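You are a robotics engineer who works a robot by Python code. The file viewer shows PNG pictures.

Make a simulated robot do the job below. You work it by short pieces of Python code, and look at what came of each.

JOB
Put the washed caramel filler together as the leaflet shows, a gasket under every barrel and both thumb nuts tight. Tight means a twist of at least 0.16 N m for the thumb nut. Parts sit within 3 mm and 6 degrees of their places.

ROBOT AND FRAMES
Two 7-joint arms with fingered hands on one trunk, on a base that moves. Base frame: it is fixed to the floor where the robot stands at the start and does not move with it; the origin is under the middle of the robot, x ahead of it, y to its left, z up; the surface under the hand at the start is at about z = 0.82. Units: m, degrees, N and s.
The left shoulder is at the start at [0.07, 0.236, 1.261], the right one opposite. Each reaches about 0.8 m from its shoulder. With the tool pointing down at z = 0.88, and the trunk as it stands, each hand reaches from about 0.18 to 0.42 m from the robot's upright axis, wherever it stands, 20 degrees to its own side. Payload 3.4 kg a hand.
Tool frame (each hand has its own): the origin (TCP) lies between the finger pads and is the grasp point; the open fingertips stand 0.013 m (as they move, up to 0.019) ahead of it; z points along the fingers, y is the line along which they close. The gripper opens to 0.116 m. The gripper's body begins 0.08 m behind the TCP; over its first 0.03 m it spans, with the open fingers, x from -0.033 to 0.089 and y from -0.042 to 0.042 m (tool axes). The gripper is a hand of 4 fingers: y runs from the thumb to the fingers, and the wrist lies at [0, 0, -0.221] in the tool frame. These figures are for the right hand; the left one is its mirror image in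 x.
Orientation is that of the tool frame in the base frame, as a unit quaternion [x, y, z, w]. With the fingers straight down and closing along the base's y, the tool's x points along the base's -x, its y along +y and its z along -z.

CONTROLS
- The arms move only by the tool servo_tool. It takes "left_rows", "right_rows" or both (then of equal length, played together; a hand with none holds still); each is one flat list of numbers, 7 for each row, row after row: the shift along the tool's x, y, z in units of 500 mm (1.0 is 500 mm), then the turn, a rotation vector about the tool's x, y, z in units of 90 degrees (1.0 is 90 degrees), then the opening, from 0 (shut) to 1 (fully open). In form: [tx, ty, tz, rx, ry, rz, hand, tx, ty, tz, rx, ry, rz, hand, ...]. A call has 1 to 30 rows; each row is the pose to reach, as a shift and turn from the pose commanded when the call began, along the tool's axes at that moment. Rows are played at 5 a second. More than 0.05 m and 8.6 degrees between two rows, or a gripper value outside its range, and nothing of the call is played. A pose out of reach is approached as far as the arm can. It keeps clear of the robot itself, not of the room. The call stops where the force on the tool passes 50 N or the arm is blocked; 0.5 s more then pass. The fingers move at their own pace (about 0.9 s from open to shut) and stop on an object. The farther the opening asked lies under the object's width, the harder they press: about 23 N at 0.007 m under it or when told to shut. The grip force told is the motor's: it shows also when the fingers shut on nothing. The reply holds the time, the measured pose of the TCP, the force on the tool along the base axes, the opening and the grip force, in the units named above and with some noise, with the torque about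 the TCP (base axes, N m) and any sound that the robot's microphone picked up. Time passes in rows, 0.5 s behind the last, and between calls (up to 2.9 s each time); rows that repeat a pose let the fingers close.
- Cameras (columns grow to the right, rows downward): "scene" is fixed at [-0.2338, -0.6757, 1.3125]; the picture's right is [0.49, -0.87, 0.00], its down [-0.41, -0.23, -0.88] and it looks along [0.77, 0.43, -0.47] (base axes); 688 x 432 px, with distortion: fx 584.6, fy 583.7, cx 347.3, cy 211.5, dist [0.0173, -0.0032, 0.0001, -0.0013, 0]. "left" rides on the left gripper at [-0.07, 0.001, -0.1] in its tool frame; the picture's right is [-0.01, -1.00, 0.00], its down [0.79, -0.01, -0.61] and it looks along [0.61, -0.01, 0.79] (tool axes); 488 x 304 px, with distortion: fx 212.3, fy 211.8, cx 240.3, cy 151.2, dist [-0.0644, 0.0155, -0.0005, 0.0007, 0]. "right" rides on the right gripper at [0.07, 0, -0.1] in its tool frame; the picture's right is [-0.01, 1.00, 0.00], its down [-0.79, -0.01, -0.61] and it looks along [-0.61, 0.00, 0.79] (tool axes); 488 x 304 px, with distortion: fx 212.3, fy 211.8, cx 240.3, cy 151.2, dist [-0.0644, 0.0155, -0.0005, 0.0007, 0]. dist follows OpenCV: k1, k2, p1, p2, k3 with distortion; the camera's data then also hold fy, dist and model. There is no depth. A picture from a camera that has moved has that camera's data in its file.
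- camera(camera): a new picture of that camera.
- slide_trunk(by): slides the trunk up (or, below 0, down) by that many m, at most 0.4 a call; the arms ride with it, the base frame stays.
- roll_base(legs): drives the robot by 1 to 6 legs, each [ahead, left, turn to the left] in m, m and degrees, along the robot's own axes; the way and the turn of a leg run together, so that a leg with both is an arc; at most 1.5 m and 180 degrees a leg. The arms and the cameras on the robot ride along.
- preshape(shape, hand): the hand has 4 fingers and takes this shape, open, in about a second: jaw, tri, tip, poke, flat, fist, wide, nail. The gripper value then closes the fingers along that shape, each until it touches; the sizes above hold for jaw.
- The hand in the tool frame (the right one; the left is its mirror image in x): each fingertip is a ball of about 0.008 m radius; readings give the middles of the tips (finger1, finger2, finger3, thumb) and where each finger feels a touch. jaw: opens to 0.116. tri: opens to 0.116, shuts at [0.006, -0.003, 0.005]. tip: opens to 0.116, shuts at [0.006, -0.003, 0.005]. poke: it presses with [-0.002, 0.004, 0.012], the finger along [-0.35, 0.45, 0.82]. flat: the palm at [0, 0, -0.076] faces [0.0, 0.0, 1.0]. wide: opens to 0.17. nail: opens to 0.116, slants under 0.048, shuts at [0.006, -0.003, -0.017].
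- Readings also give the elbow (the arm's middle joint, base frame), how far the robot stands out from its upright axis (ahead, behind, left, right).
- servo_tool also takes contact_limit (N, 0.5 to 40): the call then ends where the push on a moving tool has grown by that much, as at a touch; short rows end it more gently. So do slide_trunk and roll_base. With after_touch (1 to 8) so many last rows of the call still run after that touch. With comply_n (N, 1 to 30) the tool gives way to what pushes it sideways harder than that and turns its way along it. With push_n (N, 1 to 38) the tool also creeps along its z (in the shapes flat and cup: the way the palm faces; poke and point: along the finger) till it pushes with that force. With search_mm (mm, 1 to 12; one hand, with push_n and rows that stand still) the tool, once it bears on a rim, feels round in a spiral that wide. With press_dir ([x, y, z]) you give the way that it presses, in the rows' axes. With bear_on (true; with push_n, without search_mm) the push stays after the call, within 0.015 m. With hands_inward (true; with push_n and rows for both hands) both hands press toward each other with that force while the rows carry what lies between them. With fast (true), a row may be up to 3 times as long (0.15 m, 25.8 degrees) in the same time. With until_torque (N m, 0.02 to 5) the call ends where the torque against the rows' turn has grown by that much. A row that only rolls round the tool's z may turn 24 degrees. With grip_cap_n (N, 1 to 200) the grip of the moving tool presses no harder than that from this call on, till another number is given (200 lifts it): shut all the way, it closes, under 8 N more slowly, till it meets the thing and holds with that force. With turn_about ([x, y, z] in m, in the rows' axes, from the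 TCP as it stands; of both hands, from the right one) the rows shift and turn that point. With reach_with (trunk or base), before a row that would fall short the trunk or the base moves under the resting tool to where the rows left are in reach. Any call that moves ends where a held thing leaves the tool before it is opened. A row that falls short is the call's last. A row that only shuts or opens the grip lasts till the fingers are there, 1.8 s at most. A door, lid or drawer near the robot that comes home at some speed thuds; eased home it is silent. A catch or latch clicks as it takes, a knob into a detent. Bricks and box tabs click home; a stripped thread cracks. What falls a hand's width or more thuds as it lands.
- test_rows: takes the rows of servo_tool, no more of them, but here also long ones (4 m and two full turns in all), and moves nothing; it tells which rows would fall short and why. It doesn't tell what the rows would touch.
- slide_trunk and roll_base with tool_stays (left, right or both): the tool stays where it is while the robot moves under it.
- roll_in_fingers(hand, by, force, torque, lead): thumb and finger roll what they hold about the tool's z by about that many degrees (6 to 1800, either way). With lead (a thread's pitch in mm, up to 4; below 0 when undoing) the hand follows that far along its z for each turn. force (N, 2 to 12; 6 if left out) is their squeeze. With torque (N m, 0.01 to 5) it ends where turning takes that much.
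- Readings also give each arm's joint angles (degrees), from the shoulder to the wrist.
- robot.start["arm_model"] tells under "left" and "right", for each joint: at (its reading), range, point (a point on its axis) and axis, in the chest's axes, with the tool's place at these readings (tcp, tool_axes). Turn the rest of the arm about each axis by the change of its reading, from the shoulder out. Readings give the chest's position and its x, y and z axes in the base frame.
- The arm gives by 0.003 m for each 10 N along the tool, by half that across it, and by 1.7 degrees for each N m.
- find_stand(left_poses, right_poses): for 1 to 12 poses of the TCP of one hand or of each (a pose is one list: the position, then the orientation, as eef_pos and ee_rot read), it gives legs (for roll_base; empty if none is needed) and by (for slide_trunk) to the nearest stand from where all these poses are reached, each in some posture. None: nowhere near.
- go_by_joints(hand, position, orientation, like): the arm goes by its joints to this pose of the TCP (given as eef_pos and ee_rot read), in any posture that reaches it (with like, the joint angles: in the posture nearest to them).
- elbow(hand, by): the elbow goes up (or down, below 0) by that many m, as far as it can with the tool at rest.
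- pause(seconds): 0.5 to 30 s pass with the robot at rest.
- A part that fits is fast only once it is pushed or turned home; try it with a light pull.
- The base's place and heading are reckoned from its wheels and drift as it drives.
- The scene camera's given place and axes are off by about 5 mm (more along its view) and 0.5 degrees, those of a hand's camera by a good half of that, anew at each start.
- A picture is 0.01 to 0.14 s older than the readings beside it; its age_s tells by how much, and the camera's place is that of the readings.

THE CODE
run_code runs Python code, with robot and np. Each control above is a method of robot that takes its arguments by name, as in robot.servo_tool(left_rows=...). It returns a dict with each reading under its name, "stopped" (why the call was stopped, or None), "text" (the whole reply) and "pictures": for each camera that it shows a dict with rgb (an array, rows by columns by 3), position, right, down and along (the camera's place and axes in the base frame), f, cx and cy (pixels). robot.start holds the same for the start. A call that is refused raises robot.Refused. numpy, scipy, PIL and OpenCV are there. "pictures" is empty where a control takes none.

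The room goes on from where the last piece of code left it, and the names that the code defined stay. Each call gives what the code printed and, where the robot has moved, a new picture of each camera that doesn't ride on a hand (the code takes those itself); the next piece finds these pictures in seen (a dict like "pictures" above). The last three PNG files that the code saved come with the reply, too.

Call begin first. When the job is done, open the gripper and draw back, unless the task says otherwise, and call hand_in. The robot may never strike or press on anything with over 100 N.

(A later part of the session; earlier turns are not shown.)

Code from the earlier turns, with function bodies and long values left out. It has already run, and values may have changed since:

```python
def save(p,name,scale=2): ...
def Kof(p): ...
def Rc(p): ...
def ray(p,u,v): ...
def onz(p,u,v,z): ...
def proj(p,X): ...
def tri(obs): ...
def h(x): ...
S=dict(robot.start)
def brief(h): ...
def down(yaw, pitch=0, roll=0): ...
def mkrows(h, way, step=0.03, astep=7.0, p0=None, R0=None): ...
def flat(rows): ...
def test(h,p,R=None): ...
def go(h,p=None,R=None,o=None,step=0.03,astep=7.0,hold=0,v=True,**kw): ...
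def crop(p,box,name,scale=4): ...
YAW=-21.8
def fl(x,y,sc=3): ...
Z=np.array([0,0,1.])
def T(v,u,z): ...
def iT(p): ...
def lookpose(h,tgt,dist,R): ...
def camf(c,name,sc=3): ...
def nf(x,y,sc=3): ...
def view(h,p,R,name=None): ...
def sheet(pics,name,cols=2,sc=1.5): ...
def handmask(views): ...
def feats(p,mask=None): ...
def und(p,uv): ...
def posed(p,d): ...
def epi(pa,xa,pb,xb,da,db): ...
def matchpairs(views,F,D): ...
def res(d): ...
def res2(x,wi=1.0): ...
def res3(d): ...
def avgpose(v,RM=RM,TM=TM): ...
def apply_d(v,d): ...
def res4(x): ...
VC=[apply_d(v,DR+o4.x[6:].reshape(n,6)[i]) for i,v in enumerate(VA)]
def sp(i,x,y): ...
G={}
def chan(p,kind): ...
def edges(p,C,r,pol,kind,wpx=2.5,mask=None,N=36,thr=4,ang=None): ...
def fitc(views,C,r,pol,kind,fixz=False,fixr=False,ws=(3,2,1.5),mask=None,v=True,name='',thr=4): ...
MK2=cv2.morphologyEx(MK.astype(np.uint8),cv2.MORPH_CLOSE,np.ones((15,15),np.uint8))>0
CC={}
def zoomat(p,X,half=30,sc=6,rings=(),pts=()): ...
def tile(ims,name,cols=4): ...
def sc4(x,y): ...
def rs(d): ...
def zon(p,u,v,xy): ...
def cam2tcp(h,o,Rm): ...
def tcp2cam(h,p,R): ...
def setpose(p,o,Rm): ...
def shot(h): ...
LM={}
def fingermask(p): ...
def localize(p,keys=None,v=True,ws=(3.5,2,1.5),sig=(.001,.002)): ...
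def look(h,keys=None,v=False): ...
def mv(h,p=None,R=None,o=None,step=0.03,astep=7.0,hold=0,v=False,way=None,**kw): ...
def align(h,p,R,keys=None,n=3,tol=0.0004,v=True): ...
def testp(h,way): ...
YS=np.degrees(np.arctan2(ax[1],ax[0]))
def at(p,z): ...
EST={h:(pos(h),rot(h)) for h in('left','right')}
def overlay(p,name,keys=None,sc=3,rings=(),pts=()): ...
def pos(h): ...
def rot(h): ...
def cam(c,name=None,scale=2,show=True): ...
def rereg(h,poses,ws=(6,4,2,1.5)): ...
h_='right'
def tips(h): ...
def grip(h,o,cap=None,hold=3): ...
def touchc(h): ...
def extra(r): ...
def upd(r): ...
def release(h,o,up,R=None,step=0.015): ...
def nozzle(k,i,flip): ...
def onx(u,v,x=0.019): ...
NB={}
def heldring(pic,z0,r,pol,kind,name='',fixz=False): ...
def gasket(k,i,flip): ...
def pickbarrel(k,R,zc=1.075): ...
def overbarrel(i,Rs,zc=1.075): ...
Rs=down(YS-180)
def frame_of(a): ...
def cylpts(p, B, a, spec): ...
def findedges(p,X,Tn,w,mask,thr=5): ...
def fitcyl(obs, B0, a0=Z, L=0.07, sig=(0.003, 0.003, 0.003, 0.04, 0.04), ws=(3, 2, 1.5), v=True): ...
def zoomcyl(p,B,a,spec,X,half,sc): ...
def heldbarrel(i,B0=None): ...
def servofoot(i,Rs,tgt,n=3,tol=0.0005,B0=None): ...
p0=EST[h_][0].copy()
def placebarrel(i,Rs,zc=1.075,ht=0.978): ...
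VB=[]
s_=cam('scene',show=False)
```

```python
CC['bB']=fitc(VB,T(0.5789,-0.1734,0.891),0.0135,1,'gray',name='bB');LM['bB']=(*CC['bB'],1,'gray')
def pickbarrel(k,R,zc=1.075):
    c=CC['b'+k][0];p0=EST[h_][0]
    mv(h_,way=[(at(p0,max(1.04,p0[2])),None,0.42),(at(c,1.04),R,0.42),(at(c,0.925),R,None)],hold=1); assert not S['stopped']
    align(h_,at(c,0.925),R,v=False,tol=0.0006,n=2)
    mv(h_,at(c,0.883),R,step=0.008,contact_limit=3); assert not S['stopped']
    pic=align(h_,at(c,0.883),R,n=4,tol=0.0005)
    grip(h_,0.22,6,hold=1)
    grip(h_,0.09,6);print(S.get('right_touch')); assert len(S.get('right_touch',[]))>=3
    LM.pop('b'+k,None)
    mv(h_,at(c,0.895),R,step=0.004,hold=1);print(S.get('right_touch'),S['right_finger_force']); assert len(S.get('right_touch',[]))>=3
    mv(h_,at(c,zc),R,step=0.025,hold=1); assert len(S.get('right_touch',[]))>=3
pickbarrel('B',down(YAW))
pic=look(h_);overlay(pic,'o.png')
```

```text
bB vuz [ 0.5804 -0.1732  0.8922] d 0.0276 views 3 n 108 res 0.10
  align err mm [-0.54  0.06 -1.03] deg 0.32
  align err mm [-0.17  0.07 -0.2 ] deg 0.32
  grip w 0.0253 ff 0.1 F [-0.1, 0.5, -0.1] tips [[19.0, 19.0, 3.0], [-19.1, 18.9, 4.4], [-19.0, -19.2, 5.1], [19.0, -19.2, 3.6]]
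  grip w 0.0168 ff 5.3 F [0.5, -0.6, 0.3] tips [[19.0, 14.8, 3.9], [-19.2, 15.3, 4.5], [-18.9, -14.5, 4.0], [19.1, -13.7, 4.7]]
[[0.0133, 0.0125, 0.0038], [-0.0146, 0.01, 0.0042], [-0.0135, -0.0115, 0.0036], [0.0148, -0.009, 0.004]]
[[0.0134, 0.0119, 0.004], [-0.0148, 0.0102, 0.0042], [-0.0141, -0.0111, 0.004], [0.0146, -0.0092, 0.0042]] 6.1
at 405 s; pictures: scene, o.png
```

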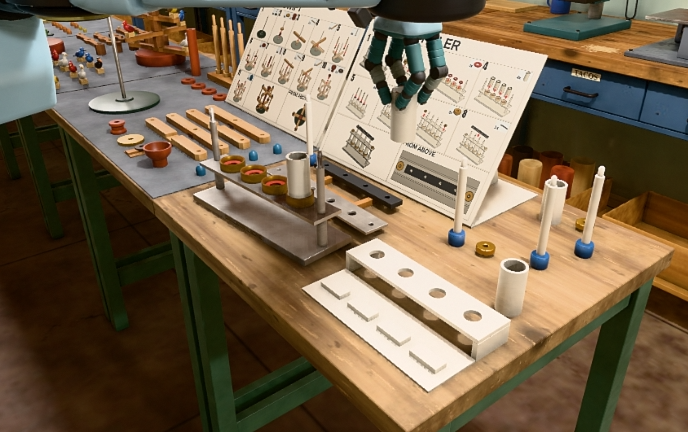

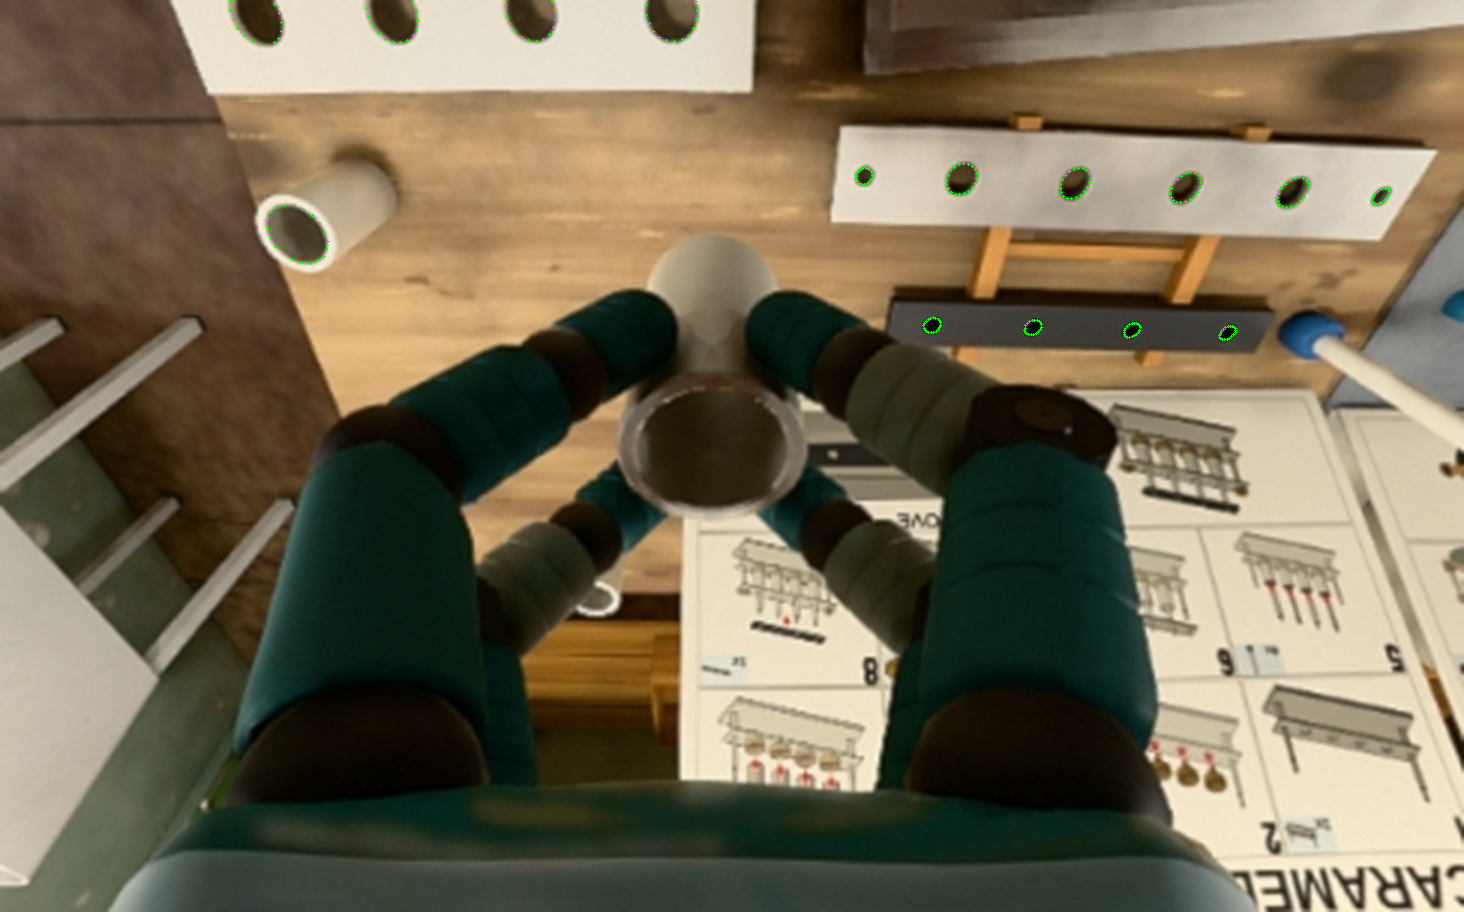

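```python
placebarrel(4,down(YS))
```

```text
cyl n [40, 32] res [0.18, 0.19] tilt deg vu [ 0.64 -1.49]
  foot-cup vuz [-2.38  1.13 23.39] foot-tcp [ -0.56   0.26 -59.07]
  cyl n [44, 24] res [0.18, 0.25] tilt deg vu [ 0.1  -0.49]
  foot-cup vuz [-0.31 -1.24 23.28] foot-tcp [ -0.11  -0.65 -59.16]
  cyl n [40, 25] res [0.14, 0.16] tilt deg vu [-0.03 -1.06]
  foot-cup vuz [ 0.44  0.47 23.85] foot-tcp [ -0.03  -0.25 -58.83]
  cyl n [43, 27] res [0.11, 0.22] tilt deg vu [ 0.65 -1.69]
  foot-cup vuz [-0.51 -0.36 23.78] foot-tcp [ -0.73   0.51 -59.08]
  >> stopped in row 12 (right hand): the force on the tool changed by as much as was asked; the commanded pose now lies on the row's line, as far along as the tool got
right t 416.0 p [ 0.4913 -0.0511  0.9607] yaw 73.3 z [-0.0016 -0.0012 -1.    ] F [-0.3, -0.5, 0.8] M [-0.03, -0.01, 0.01] w 0.0156 ff 5.7 stop stopped in row 12 (right hand): the force on the tool changed by as much as was asked; the commanded pose now lies on the row's line, as far along as the tool got
   elbow [0.3537, -0.32, 1.2284] joints [79.8, 19.6, -93.7, 86.9, 80.6, -82.4, -95.2]
seated [ 0.9647  0.1208 64.8646]
at 419 s; pictures: scene, z.png, s.png
```

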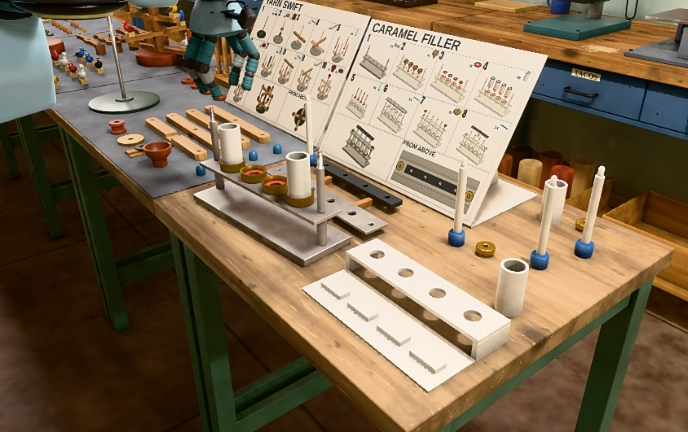

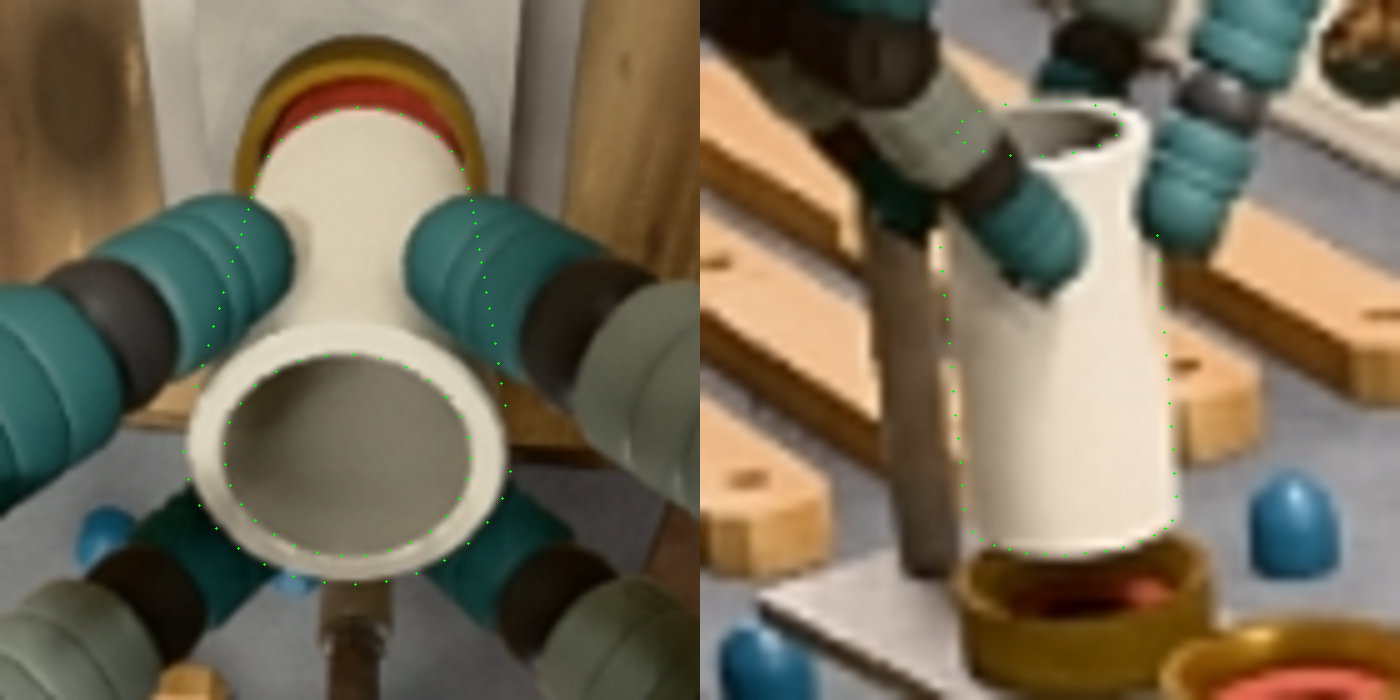

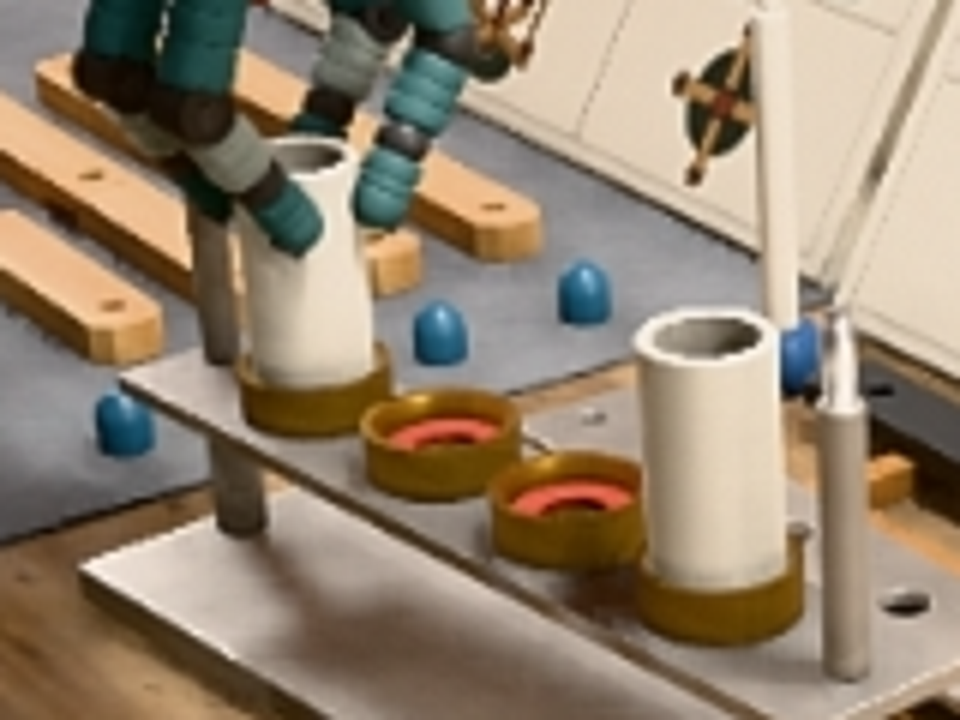

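```python
pickbarrel('C',down(YAW))
placebarrel(3,down(YS))
```

```text
align err mm [ 1.28 -0.08 -1.53] deg 0.14
  align err mm [ 0.11 -0.2  -0.83] deg 0.15
  grip w 0.0253 ff 0.0 F [-0.2, 0.5, -0.1] tips [[19.2, 20.0, 4.1], [-19.3, 19.7, 3.8], [-18.6, -19.5, 5.2], [18.3, -20.3, 5.0]]
  grip w 0.0161 ff 6.5 F [-1.1, 0.2, -0.7] tips [[19.2, 14.8, 4.1], [-19.3, 15.2, 4.3], [-19.2, -14.3, 3.8], [19.6, -14.6, 4.0]]
[[0.0149, 0.011, 0.004], [-0.0151, 0.0106, 0.0046], [-0.0153, -0.0101, 0.0036], [0.014, -0.0097, 0.0041]]
[[0.0138, 0.0107, 0.0038], [-0.0153, 0.0103, 0.004], [-0.015, -0.0101, 0.004], [0.0141, -0.0108, 0.004]] 6.0
  cyl n [42, 34] res [0.18, 0.1] tilt deg vu [ 0.61 -0.63]
  foot-cup vuz [-3.71 -2.52 22.15] foot-tcp [ -0.76  -0.55 -60.54]
  cyl n [42, 34] res [0.19, 0.19] tilt deg vu [ 0.35 -0.9 ]
  foot-cup vuz [ 0.18  1.42 22.  ] foot-tcp [ -0.45  -0.42 -60.32]
  cyl n [42, 35] res [0.2, 0.11] tilt deg vu [ 0.34 -0.9 ]
  foot-cup vuz [ 0.46  0.65 21.62] foot-tcp [ -0.49  -0.32 -60.5 ]
  cyl n [42, 36] res [0.13, 0.11] tilt deg vu [ 0.63 -0.58]
  foot-cup vuz [-0.35 -0.38 21.76] foot-tcp [ -0.75  -0.77 -60.28]
  >> stopped in row 11 (right hand): the force on the tool changed by as much as was asked; the commanded pose now lies on the row's line, as far along as the tool got
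right t 446.3 p [ 0.4746 -0.1072  0.9615] yaw 73.4 z [-0.0036  0.0048 -1.    ] F [-0.1, -0.9, 2.5] M [0.02, 0.02, -0.01] w 0.0164 ff 6.1 stop stopped in row 11 (right hand): the force on the tool changed by as much as was asked; the commanded pose now lies on the row's line, as far along as the tool got
   elbow [0.3332, -0.3772, 1.2289] joints [78.7, 32.0, -92.7, 98.2, 79.4, -82.5, -96.4]
seated [ 1.0284  0.2851 65.5383]
at 449 s; pictures: scene, z.png, s.png
```

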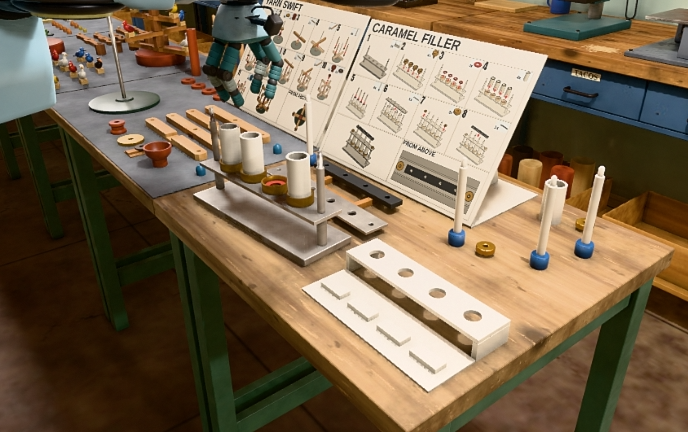

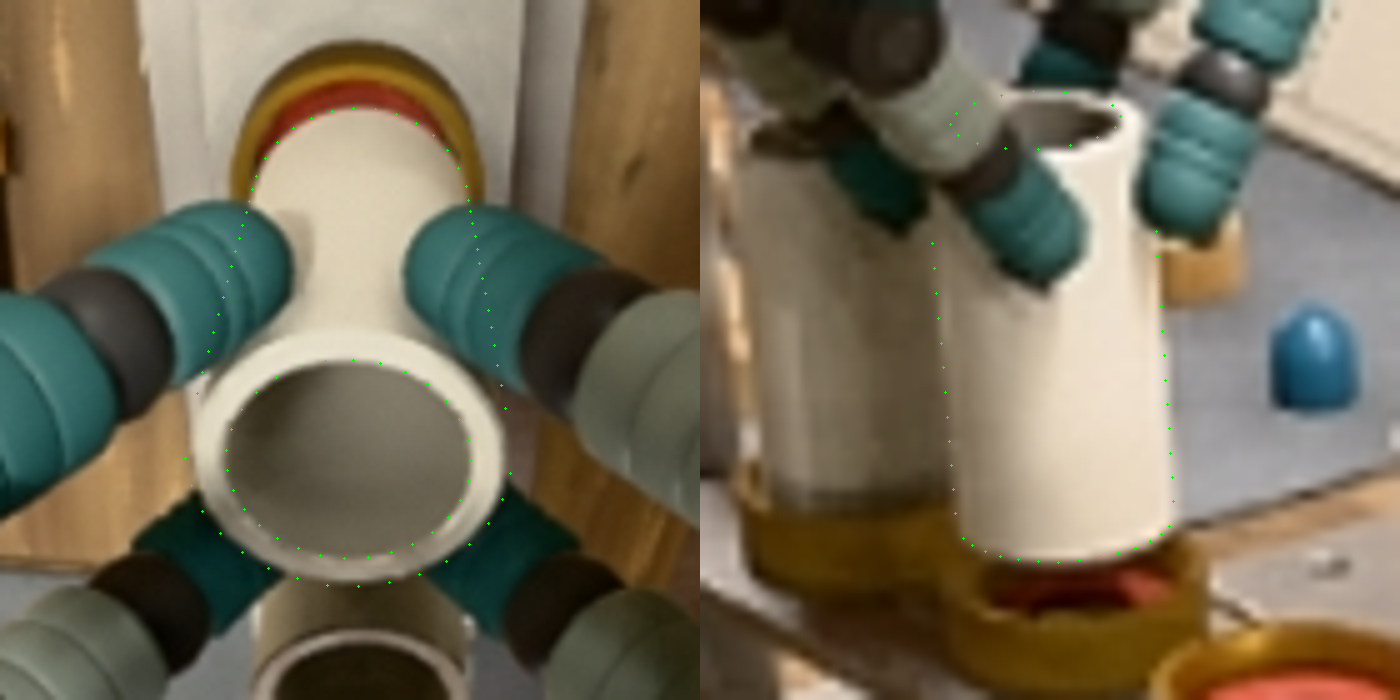

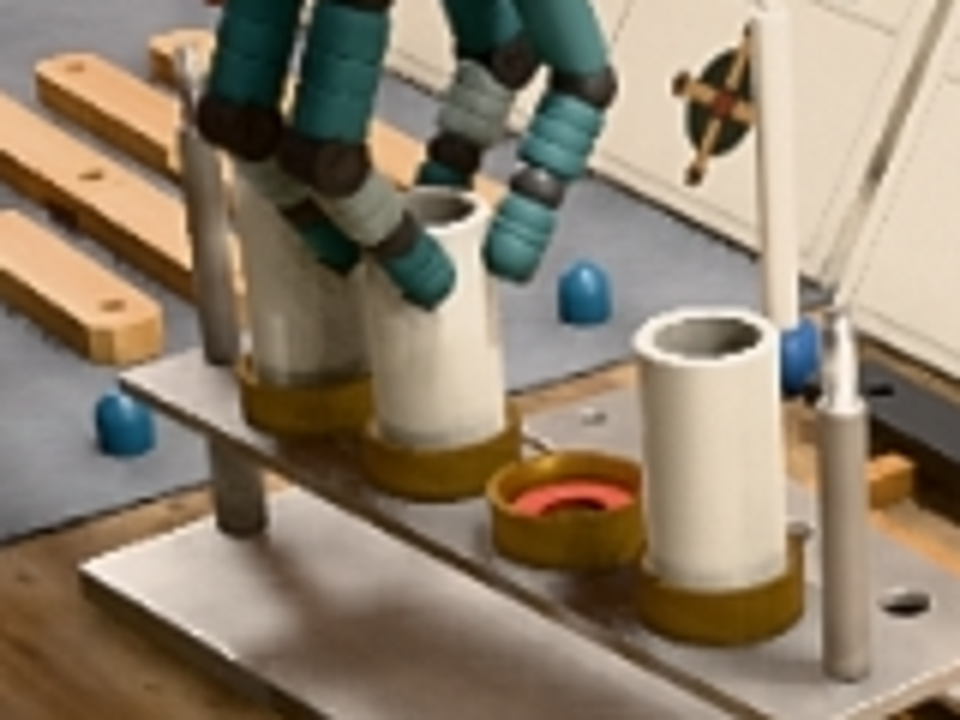

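```python
mv(h_,way=[(at(EST[h_][0],1.10),None,None),(T(0.47,-0.10,1.11),down(YAW+20,-10),1.0)],v=True)
def drive(a,l,t=0):
    r=upd(robot.roll_base(legs=[[a,l,t]]));extra(r);upd(robot.pause(seconds=1));print(S['robot x, y, heading'],S['stopped'])
    for k in EST: EST[k]=(pos(k),rot(k))
drive(0.138,-0.132)
rereg('right',[(T(0.62,-0.14,1.08),down(YAW+10,-20)),(T(0.65,-0.2,1.08),down(YAW+60,-15)),(T(0.68,-0.27,1.08),down(YAW+90,-5))],ws=(7,4,2,1.5))
pic=look(h_,v=True);overlay(pic,'o.png');print(S['right_elbow'],S['right_joint angles'])
```

```text
right t 452.6 p [ 0.3994 -0.2665  1.1105] yaw -2.1 z [-0.1733  0.0053 -0.9849] F [-0.7, 0.6, -1.0] M [0.02, -0.01, 0.0] w 0.1148 ff 0.1 stop None
   elbow [0.2346, -0.494, 1.2841] joints [93.8, 64.7, -84.0, 116.8, 104.1, -103.3, -33.9]
[0.1597, -0.1457, -0.0] None
  reg [ 4.3 -2.7  0.4] [-1.4  1.4 -1.5]
  reg [ 3.7 -2.7  0.7] [-0.4 -0.7 -1. ]
  reg [ 2.3 -2.   0.1] [ 0.6 -0.1  0.6]
OFF [ 0.0007 -0.0008  0.    ] [ 0.      0.     -0.0015]
  loc ['pb0', 'pb1', 'pb2', 'pb3', 'tp0', 'tp1', 'tp2', 'tp3', 'tp4', 'tp5', 'rk1', 'rk2', 'rk3'] d [ 0.7  0.  -0.1 -0.5  1.7 -0.5] res 0.23
[0.2836, -0.6531, 1.2781] [87.7, 83.5, -82.8, 121.6, 89.8, -98.4, -120.4]
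at 462 s; pictures: scene, o.png
```

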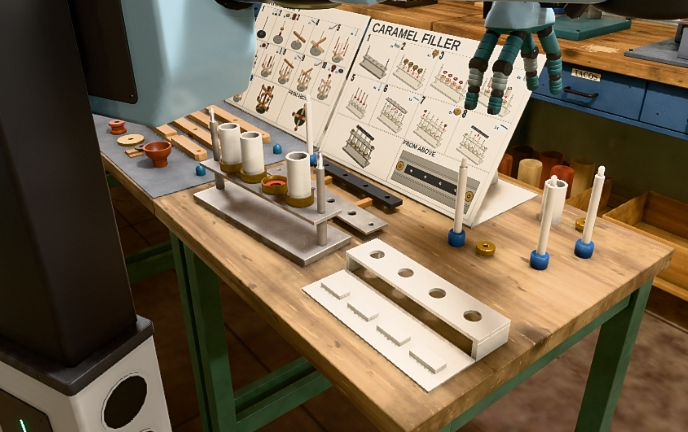

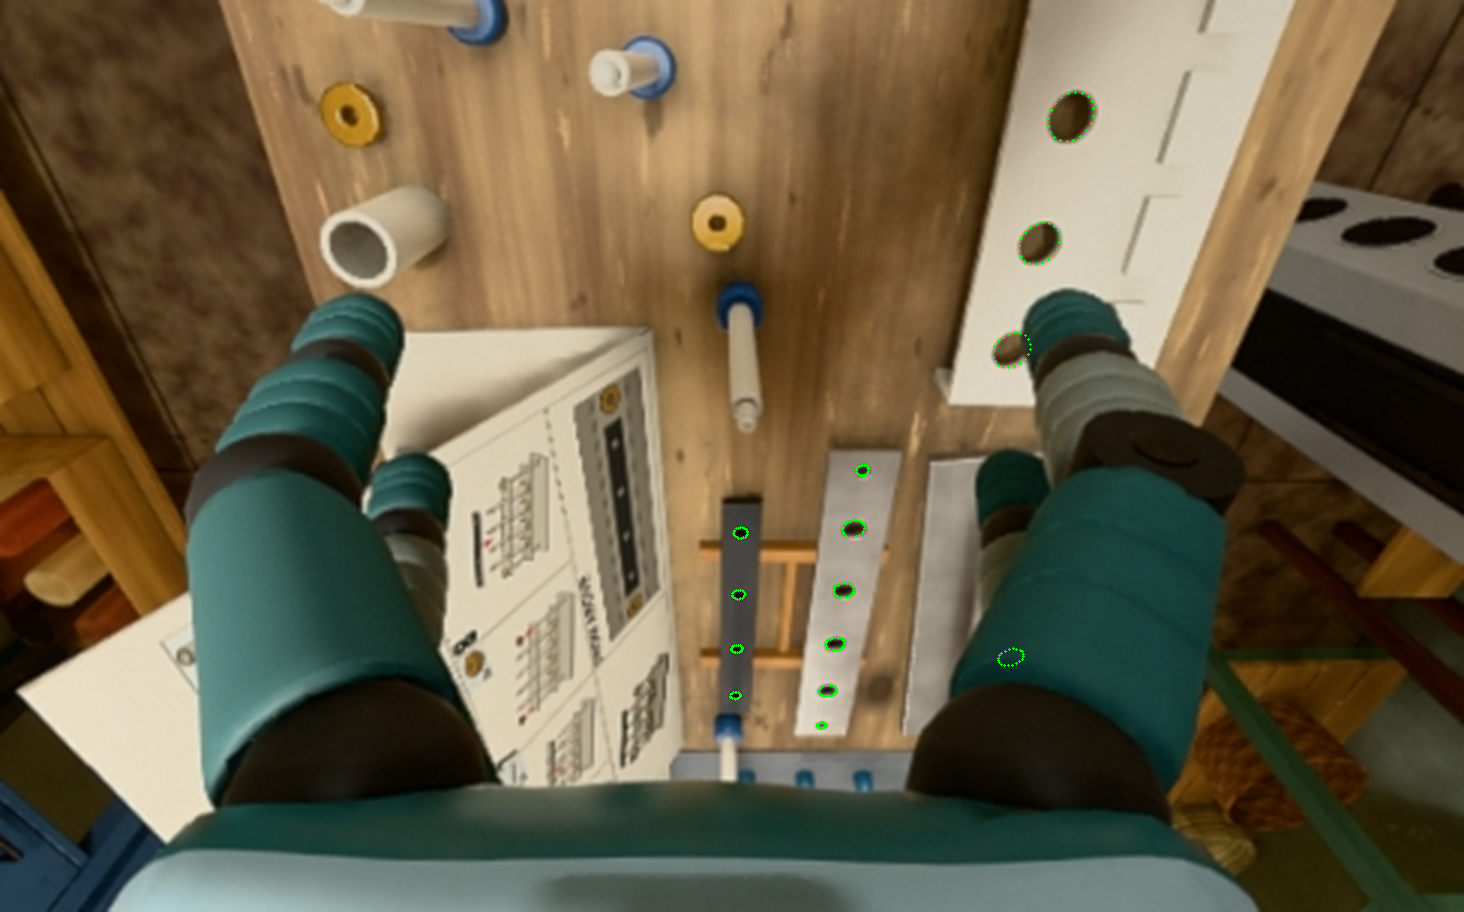

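```python
VD=[pic]
for p_,R_ in [(T(0.76,-0.34,1.07),down(YAW+90,-5)),(T(0.74,-0.30,1.08),down(YAW+40,-20)),(T(0.72,-0.30,1.07),down(YAW,-20))]:
    mv(h_,p_,R_,hold=1); VD.append(look(h_,v=True))
VV=VD+VB
CC['bD']=fitc(VV+VC,CC['bD'][0],0.0135,1,'gray',name='bD',mask=MK2)
CC['n2']=fitc(VV,G['n2'],0.0043,1,'gray',name='n2',mask=MK2);fitc(VV,CC['n2'][0],0.0138,1,'blue',name='n2 outer',mask=MK2)
fitc(VV,CC['n1'][0],0.0043,1,'gray',name='n1',mask=MK2)
s_=cam('scene',show=False)
print('leaflet corner',[iT(tri([(s_,547.5,55),(VD[0],*nf(20,692))])[0])], iT(tri([(s_,472,228),(VD[0],*nf(652,331))])[0]))
sheet(VD,'v.png')
PS=[('side',0.0068,0.03,0.128,22),('side',0.0125,0.006,0.016,5),('side',0.0037,0.135,0.144,3)]
PG={}
ims=[]
for k in ('p1','p2','p3','p4'):
    vs=[v for v in VV+VC+[s_] if 10<proj(v,at(G[k],0.9))[0][0]<v['rgb'].shape[1]-10 and 5<proj(v,at(G[k],0.9))[0][1]<260 and (v is s_ or MK2[int(proj(v,at(G[k],0.9))[0][1]),int(proj(v,at(G[k],0.9))[0][0])])]
    B,a=fitcyl([(v,PS) for v in vs],at(G[k],0.821),L=0.06,sig=(.003,.003,.0001,.002,.002));PG[k]=B;print(k,iT(B))
    ims.append(zoomcyl(s_,B,a,PS,B+Z*0.075,50,7))
tile(ims[:3],'z.png',3)
```

```text
loc ['pb0', 'pb1', 'pb2', 'pb3', 'tp0', 'tp1', 'tp2', 'tp3', 'tp4', 'tp5', 'rk3', 'rk4'] d [-0.1  0.2 -0.1 -0.7  0.   1. ] res 0.25
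  loc ['pb3', 'tp1', 'tp2', 'tp3', 'tp4', 'tp5', 'rk1', 'rk2'] d [ 0.1 -0.2  0.1  1.1 -1.5 -0.2] res 0.20
  loc ['pb0', 'pb1', 'pb2', 'tp0', 'tp1', 'tp2', 'tp3'] d [-1.3  0.3  0.4 -0.7 -0.6 -1.1] res 0.12
bD vuz [ 0.8546 -0.2599  0.892 ] d 0.0271 views 8 n 267 res 0.22
n2 vuz [ 0.8718 -0.3138  0.8356] d 0.0084 views 7 n 251 res 0.23
n2 outer vuz [ 0.8715 -0.3136  0.8335] d 0.0329 views 7 n 218 res 0.31
n1 vuz [ 0.6861 -0.2573  0.8358] d 0.0087 views 7 n 252 res 0.20
leaflet corner [array([ 0.8742, -0.1946,  1.087 ])] [ 0.7273 -0.1942  0.8242]
  cyl n [60, 38, 28, 27, 14, 20, 41, 46, 29, 33, 32, 32, 38, 25, 42] res [0.39, 0.26, 0.36, 0.42, 0.79, 0.25, 0.4, 0.1, 0.61, 0.28, 0.51, 0.22, 0.24, 0.42, 0.29] tilt deg vu [0.09 0.04]
p1 [ 0.6739 -0.2089  0.821 ]
  cyl n [16, 46, 16, 57, 19, 38, 16, 36, 19, 24, 23, 57] res [0.79, 0.59, 0.44, 0.12, 0.12, 0.15, 0.42, 0.21, 0.12, 0.2, 0.92, 0.18] tilt deg vu [0.04 0.08]
p2 [ 0.7198 -0.3313  0.821 ]
  cyl n [23, 36, 32, 29, 37, 58] res [1.1, 0.12, 0.18, 0.29, 0.11, 0.19] tilt deg vu [0.03 0.03]
p3 [ 0.8002 -0.3561  0.821 ]
  cyl n [30, 29, 38, 38, 42] res [0.25, 0.08, 0.25, 0.4, 0.19] tilt deg vu [ 0.06 -0.03]
p4 [0.6802 0.1945 0.821 ]
at 467 s; pictures: scene, v.png
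```

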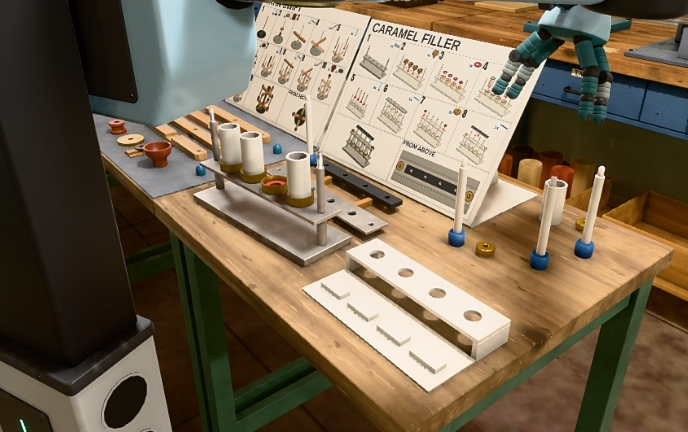

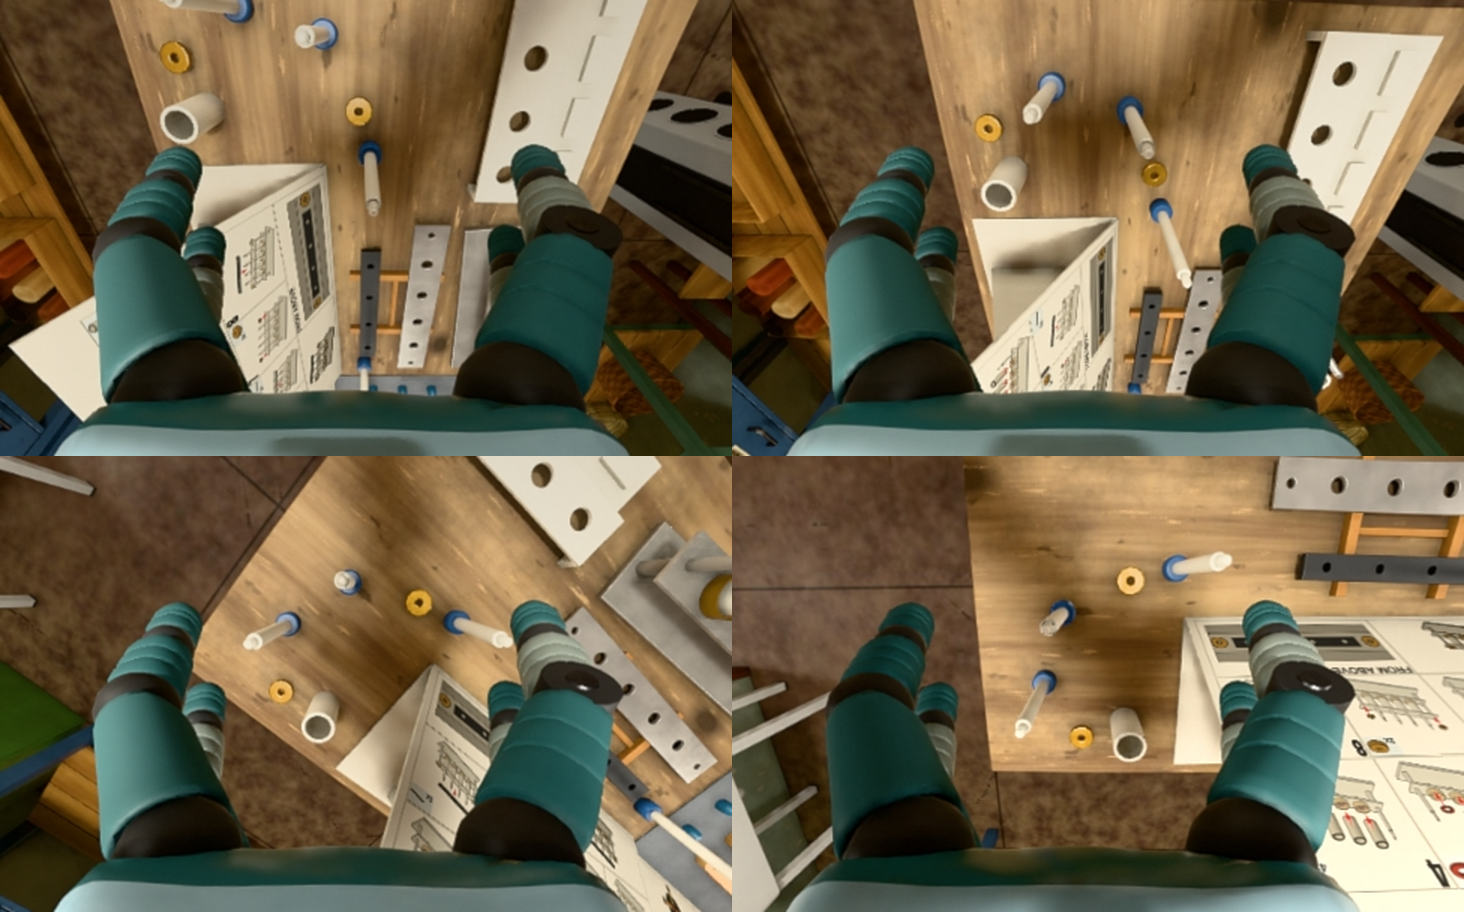

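```python
LM['bD']=(*CC['bD'],1,'gray');LM['n2']=(*CC['n2'],1,'gray');LM['n1']=(*CC['n1'],1,'gray')
RD=down(YAW+100,12);cD=CC['bD'][0]-RD.apply([0,0,0.004])*[1,1,0]
testp(h_,[(T(0.76,-0.31,1.06),RD),(at(cD,1.04),RD),(at(cD,0.881),RD),(at(cD,1.07),RD),(T(0.65,-0.2,1.075),RD),(at(NB[2],1.075),down(YS,12)),(at(NB[2],0.96),down(YS,12))])
```

```text
20 every row is in reach
at 467 s; pictures: scene
```

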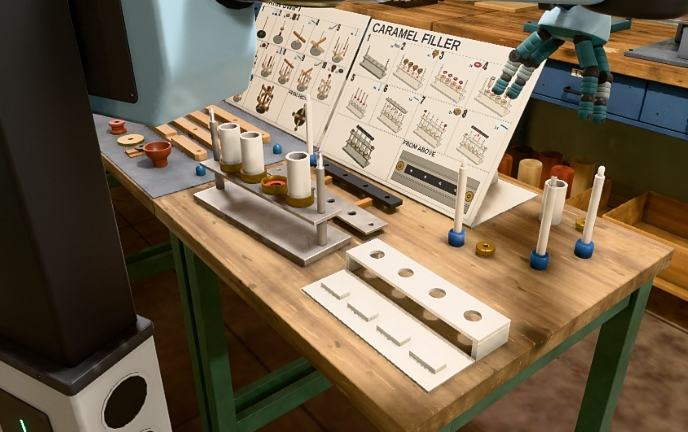

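```python
mv(h_,way=[(T(0.74,-0.33,1.07),RD,0.42),(T(0.855,-0.30,1.03),RD,None)],astep=7,hold=1,v=True)
mv(h_,way=[(at(cD,0.96),RD,None),(at(cD,0.925),RD,None)],step=0.015,contact_limit=4,hold=1,v=True)
pic=align(h_,at(cD,0.925),RD,n=3,tol=0.0006)
overlay(pic,'o.png',pts=tips(h_))
```

```text
right t 471.7 p [ 0.6817 -0.5959  1.0288] yaw 78.1 z [ 0.0413  0.2049 -0.9779] F [0.2, 0.3, -0.3] M [0.01, 0.03, 0.01] w 0.0484 ff 0.1 stop None
   elbow [0.3652, -0.621, 1.2609] joints [85.0, 65.2, -87.3, 67.1, 100.5, -84.8, -167.1]
right t 476.8 p [ 0.6967 -0.5581  0.9247] yaw 78.1 z [ 0.0429  0.2061 -0.9776] F [0.7, -0.8, -0.4] M [0.01, -0.03, -0.04] w 0.0484 ff 0.0 stop None
   elbow [0.3916, -0.5945, 1.2229] joints [72.9, 57.1, -87.6, 61.8, 99.6, -71.9, -166.8]
  align err mm [ 0.07 -2.24  0.45] deg 0.24
  align err mm [ 0.33 -0.39  0.3 ] deg 0.24
at 477 s; pictures: scene, o.png
```

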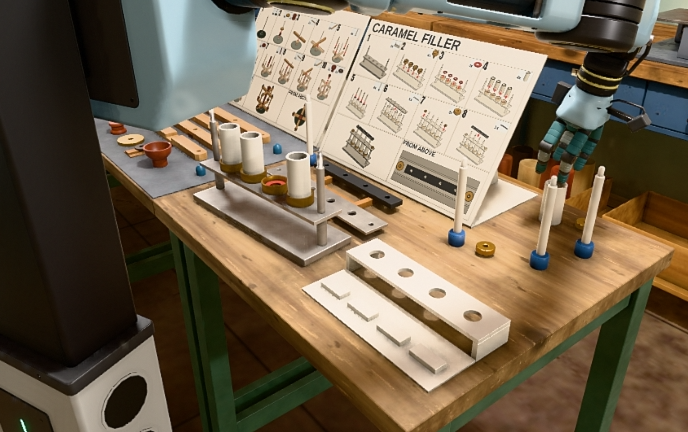

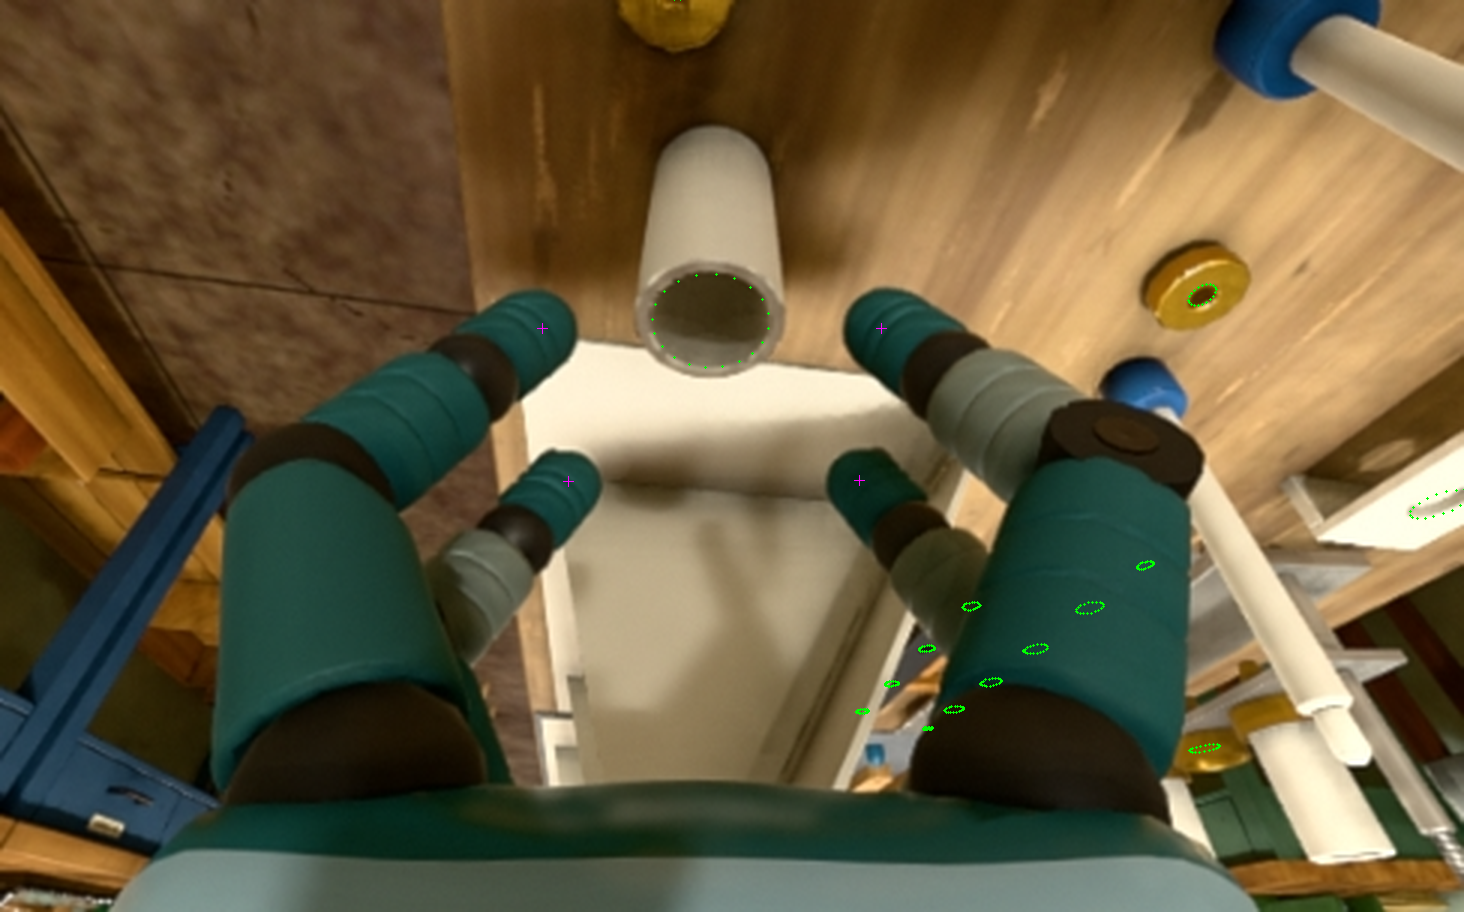

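```python
mv(h_,at(cD,0.8815),RD,step=0.006,contact_limit=3,v=True); assert not S['stopped']
pic=align(h_,at(cD,0.8815),RD,keys=['bD','n1','n2'],n=4,tol=0.0005)
overlay(pic,'o.png',pts=tips(h_))
grip(h_,0.23,6,hold=1)
grip(h_,0.10,6);print(S.get('right_touch')); assert len(S.get('right_touch',[]))>=3
LM.pop('bD')
mv(h_,at(cD,0.895),RD,step=0.004,hold=1);print(S.get('right_touch'),S['right_finger_force']); assert len(S.get('right_touch',[]))>=3
mv(h_,way=[(at(cD,0.95),RD,None),(T(0.855,-0.29,1.07),RD,None)],step=0.02,hold=1,v=True);print(S.get('right_touch'))
```

```text
right t 479.5 p [ 0.698  -0.5609  0.8806] yaw 78.5 z [ 0.0403  0.2023 -0.9785] F [1.1, 0.0, 0.0] M [-0.01, -0.04, 0.01] w 0.0484 ff 0.0 stop None
   elbow [0.4001, -0.5816, 1.2023] joints [69.5, 52.9, -90.1, 54.7, 101.9, -67.1, -171.4]
  align err mm [-0.55  1.   -0.19] deg 0.47
  align err mm [-0.6  -0.41 -0.54] deg 0.29
  align err mm [-0.13  0.62  0.26] deg 0.21
  align err mm [ 0.5  -0.23 -0.27] deg 0.26
  align err mm [-0.33 -0.45  0.09] deg 0.53
  grip w 0.0263 ff 0.1 F [0.6, 0.4, 0.6] tips [[19.5, 17.9, 2.6], [-19.3, 18.0, 3.0], [-18.9, -17.5, 4.2], [19.1, -20.0, 3.5]]
  grip w 0.0178 ff 6.2 F [-0.2, 0.3, 0.1] tips [[18.7, 13.1, 2.8], [-19.4, 13.6, 4.4], [-19.3, -14.0, 4.5], [19.0, -13.4, 2.8]]
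[[0.0141, 0.0097, 0.0034], [-0.0136, 0.0109, 0.0032], [-0.0142, -0.0099, 0.0036], [0.0141, -0.0097, 0.0045]]
[[0.014, 0.0094, 0.0042], [-0.0134, 0.0097, 0.003], [-0.0147, -0.0101, 0.0038], [0.0146, -0.0097, 0.0043]] 5.9
right t 489.0 p [ 0.6883 -0.5868  1.0695] yaw 77.9 z [ 0.0345  0.2042 -0.9783] F [-0.1, -0.1, 0.4] M [-0.01, -0.02, 0.0] w 0.0156 ff 6.4 stop None
   elbow [0.371, -0.6131, 1.269] joints [88.8, 63.5, -84.9, 66.3, 99.6, -90.7, -164.9]
[[0.0144, 0.0096, 0.0036], [-0.0139, 0.0103, 0.0019], [-0.0145, -0.0102, 0.0033], [0.0139, -0.0086, 0.0045]]
at 489 s; pictures: scene, o.png
```

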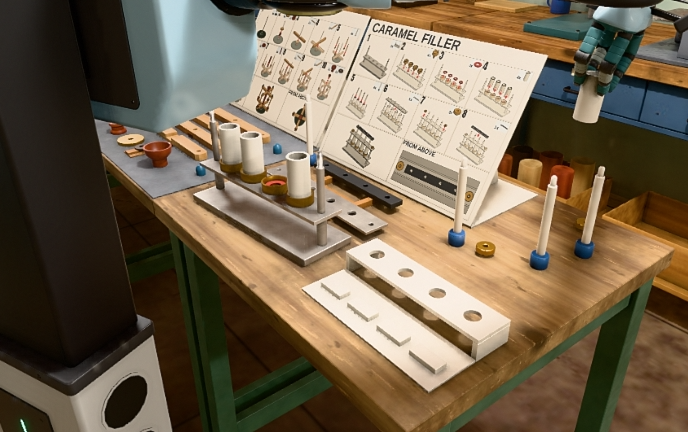

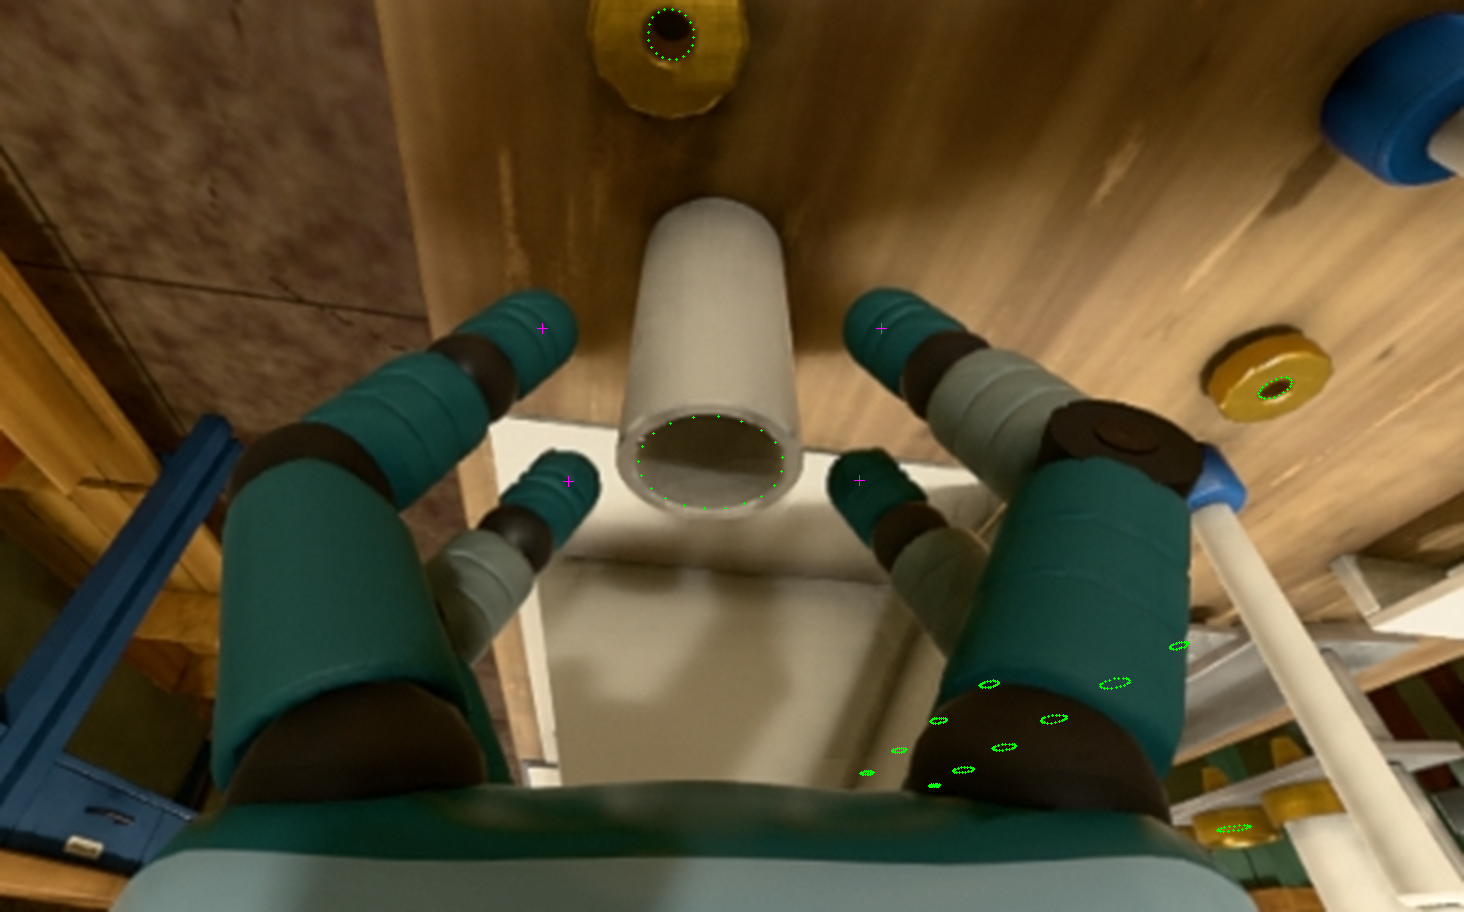

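```python
Rs=down(YS,12)
mv(h_,way=[(T(0.72,-0.28,1.08),Rs,None),(T(0.58,-0.06,1.08),Rs,None),(at(NB[2],1.06),Rs,None)],step=0.025,hold=1,v=True); assert not S['stopped']
pic=look(h_,v=True)
mv(h_,at(NB[2],0.978),Rs,step=0.01,contact_limit=3,hold=1,v=True); assert not S['stopped']
LM.pop('ng2',None)
B,a=servofoot(2,Rs,NB[2])
pic=look(h_,v=True);overlay(pic,'o.png')
```

```text
right t 495.3 p [ 0.4541 -0.1621  1.0595] yaw 73.4 z [ 0.06    0.1959 -0.9788] F [-0.3, -0.8, -0.4] M [-0.01, 0.0, 0.0] w 0.0166 ff 5.9 stop None
   elbow [0.4728, -0.508, 1.273] joints [88.8, 33.0, -88.9, 134.6, 83.8, -80.6, -61.5]
  loc ['pb1', 'pb2', 'pb3', 'tp2', 'tp3', 'tp4', 'ng2'] d [ 0.5 -0.6 -0.4 -0.   1.1 -0.2] res 0.12
right t 499.1 p [ 0.4599 -0.1648  0.9779] yaw 73.4 z [ 0.06    0.1959 -0.9788] F [-1.0, 0.2, -0.5] M [0.03, 0.02, -0.02] w 0.0167 ff 6.2 stop None
   elbow [0.4661, -0.5059, 1.2309] joints [80.3, 32.9, -99.1, 131.3, 68.8, -74.2, -62.8]
  cyl n [33, 26] res [0.2, 0.35] tilt deg vu [1.33 0.94]
  foot-cup vuz [ 0.96 -2.02 22.4 ] foot-tcp [ -1.58  -1.87 -60.81]
  cyl n [35, 17] res [0.29, 0.25] tilt deg vu [1.61 0.63]
  foot-cup vuz [-1.14  0.91 22.45] foot-tcp [ -1.98  -1.1  -61.15]
  cyl n [37, 20] res [0.3, 0.5] tilt deg vu [1.81 1.49]
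  foot-cup vuz [-0.31 -1.88 23.07] foot-tcp [ -2.43  -3.1  -60.03]
  cyl n [27, 21] res [0.64, 0.22] tilt deg vu [-0.39 -2.2 ]
  foot-cup vuz [-0.15  1.57 24.73] foot-tcp [ -2.17  -1.98 -58.95]
  loc ['pb1', 'pb2', 'pb3', 'tp2', 'tp3'] d [ 0.2 -0.6 -0.7 -0.1 -0.2  0.3] res 0.13
at 502 s; pictures: scene, z.png, o.png
```

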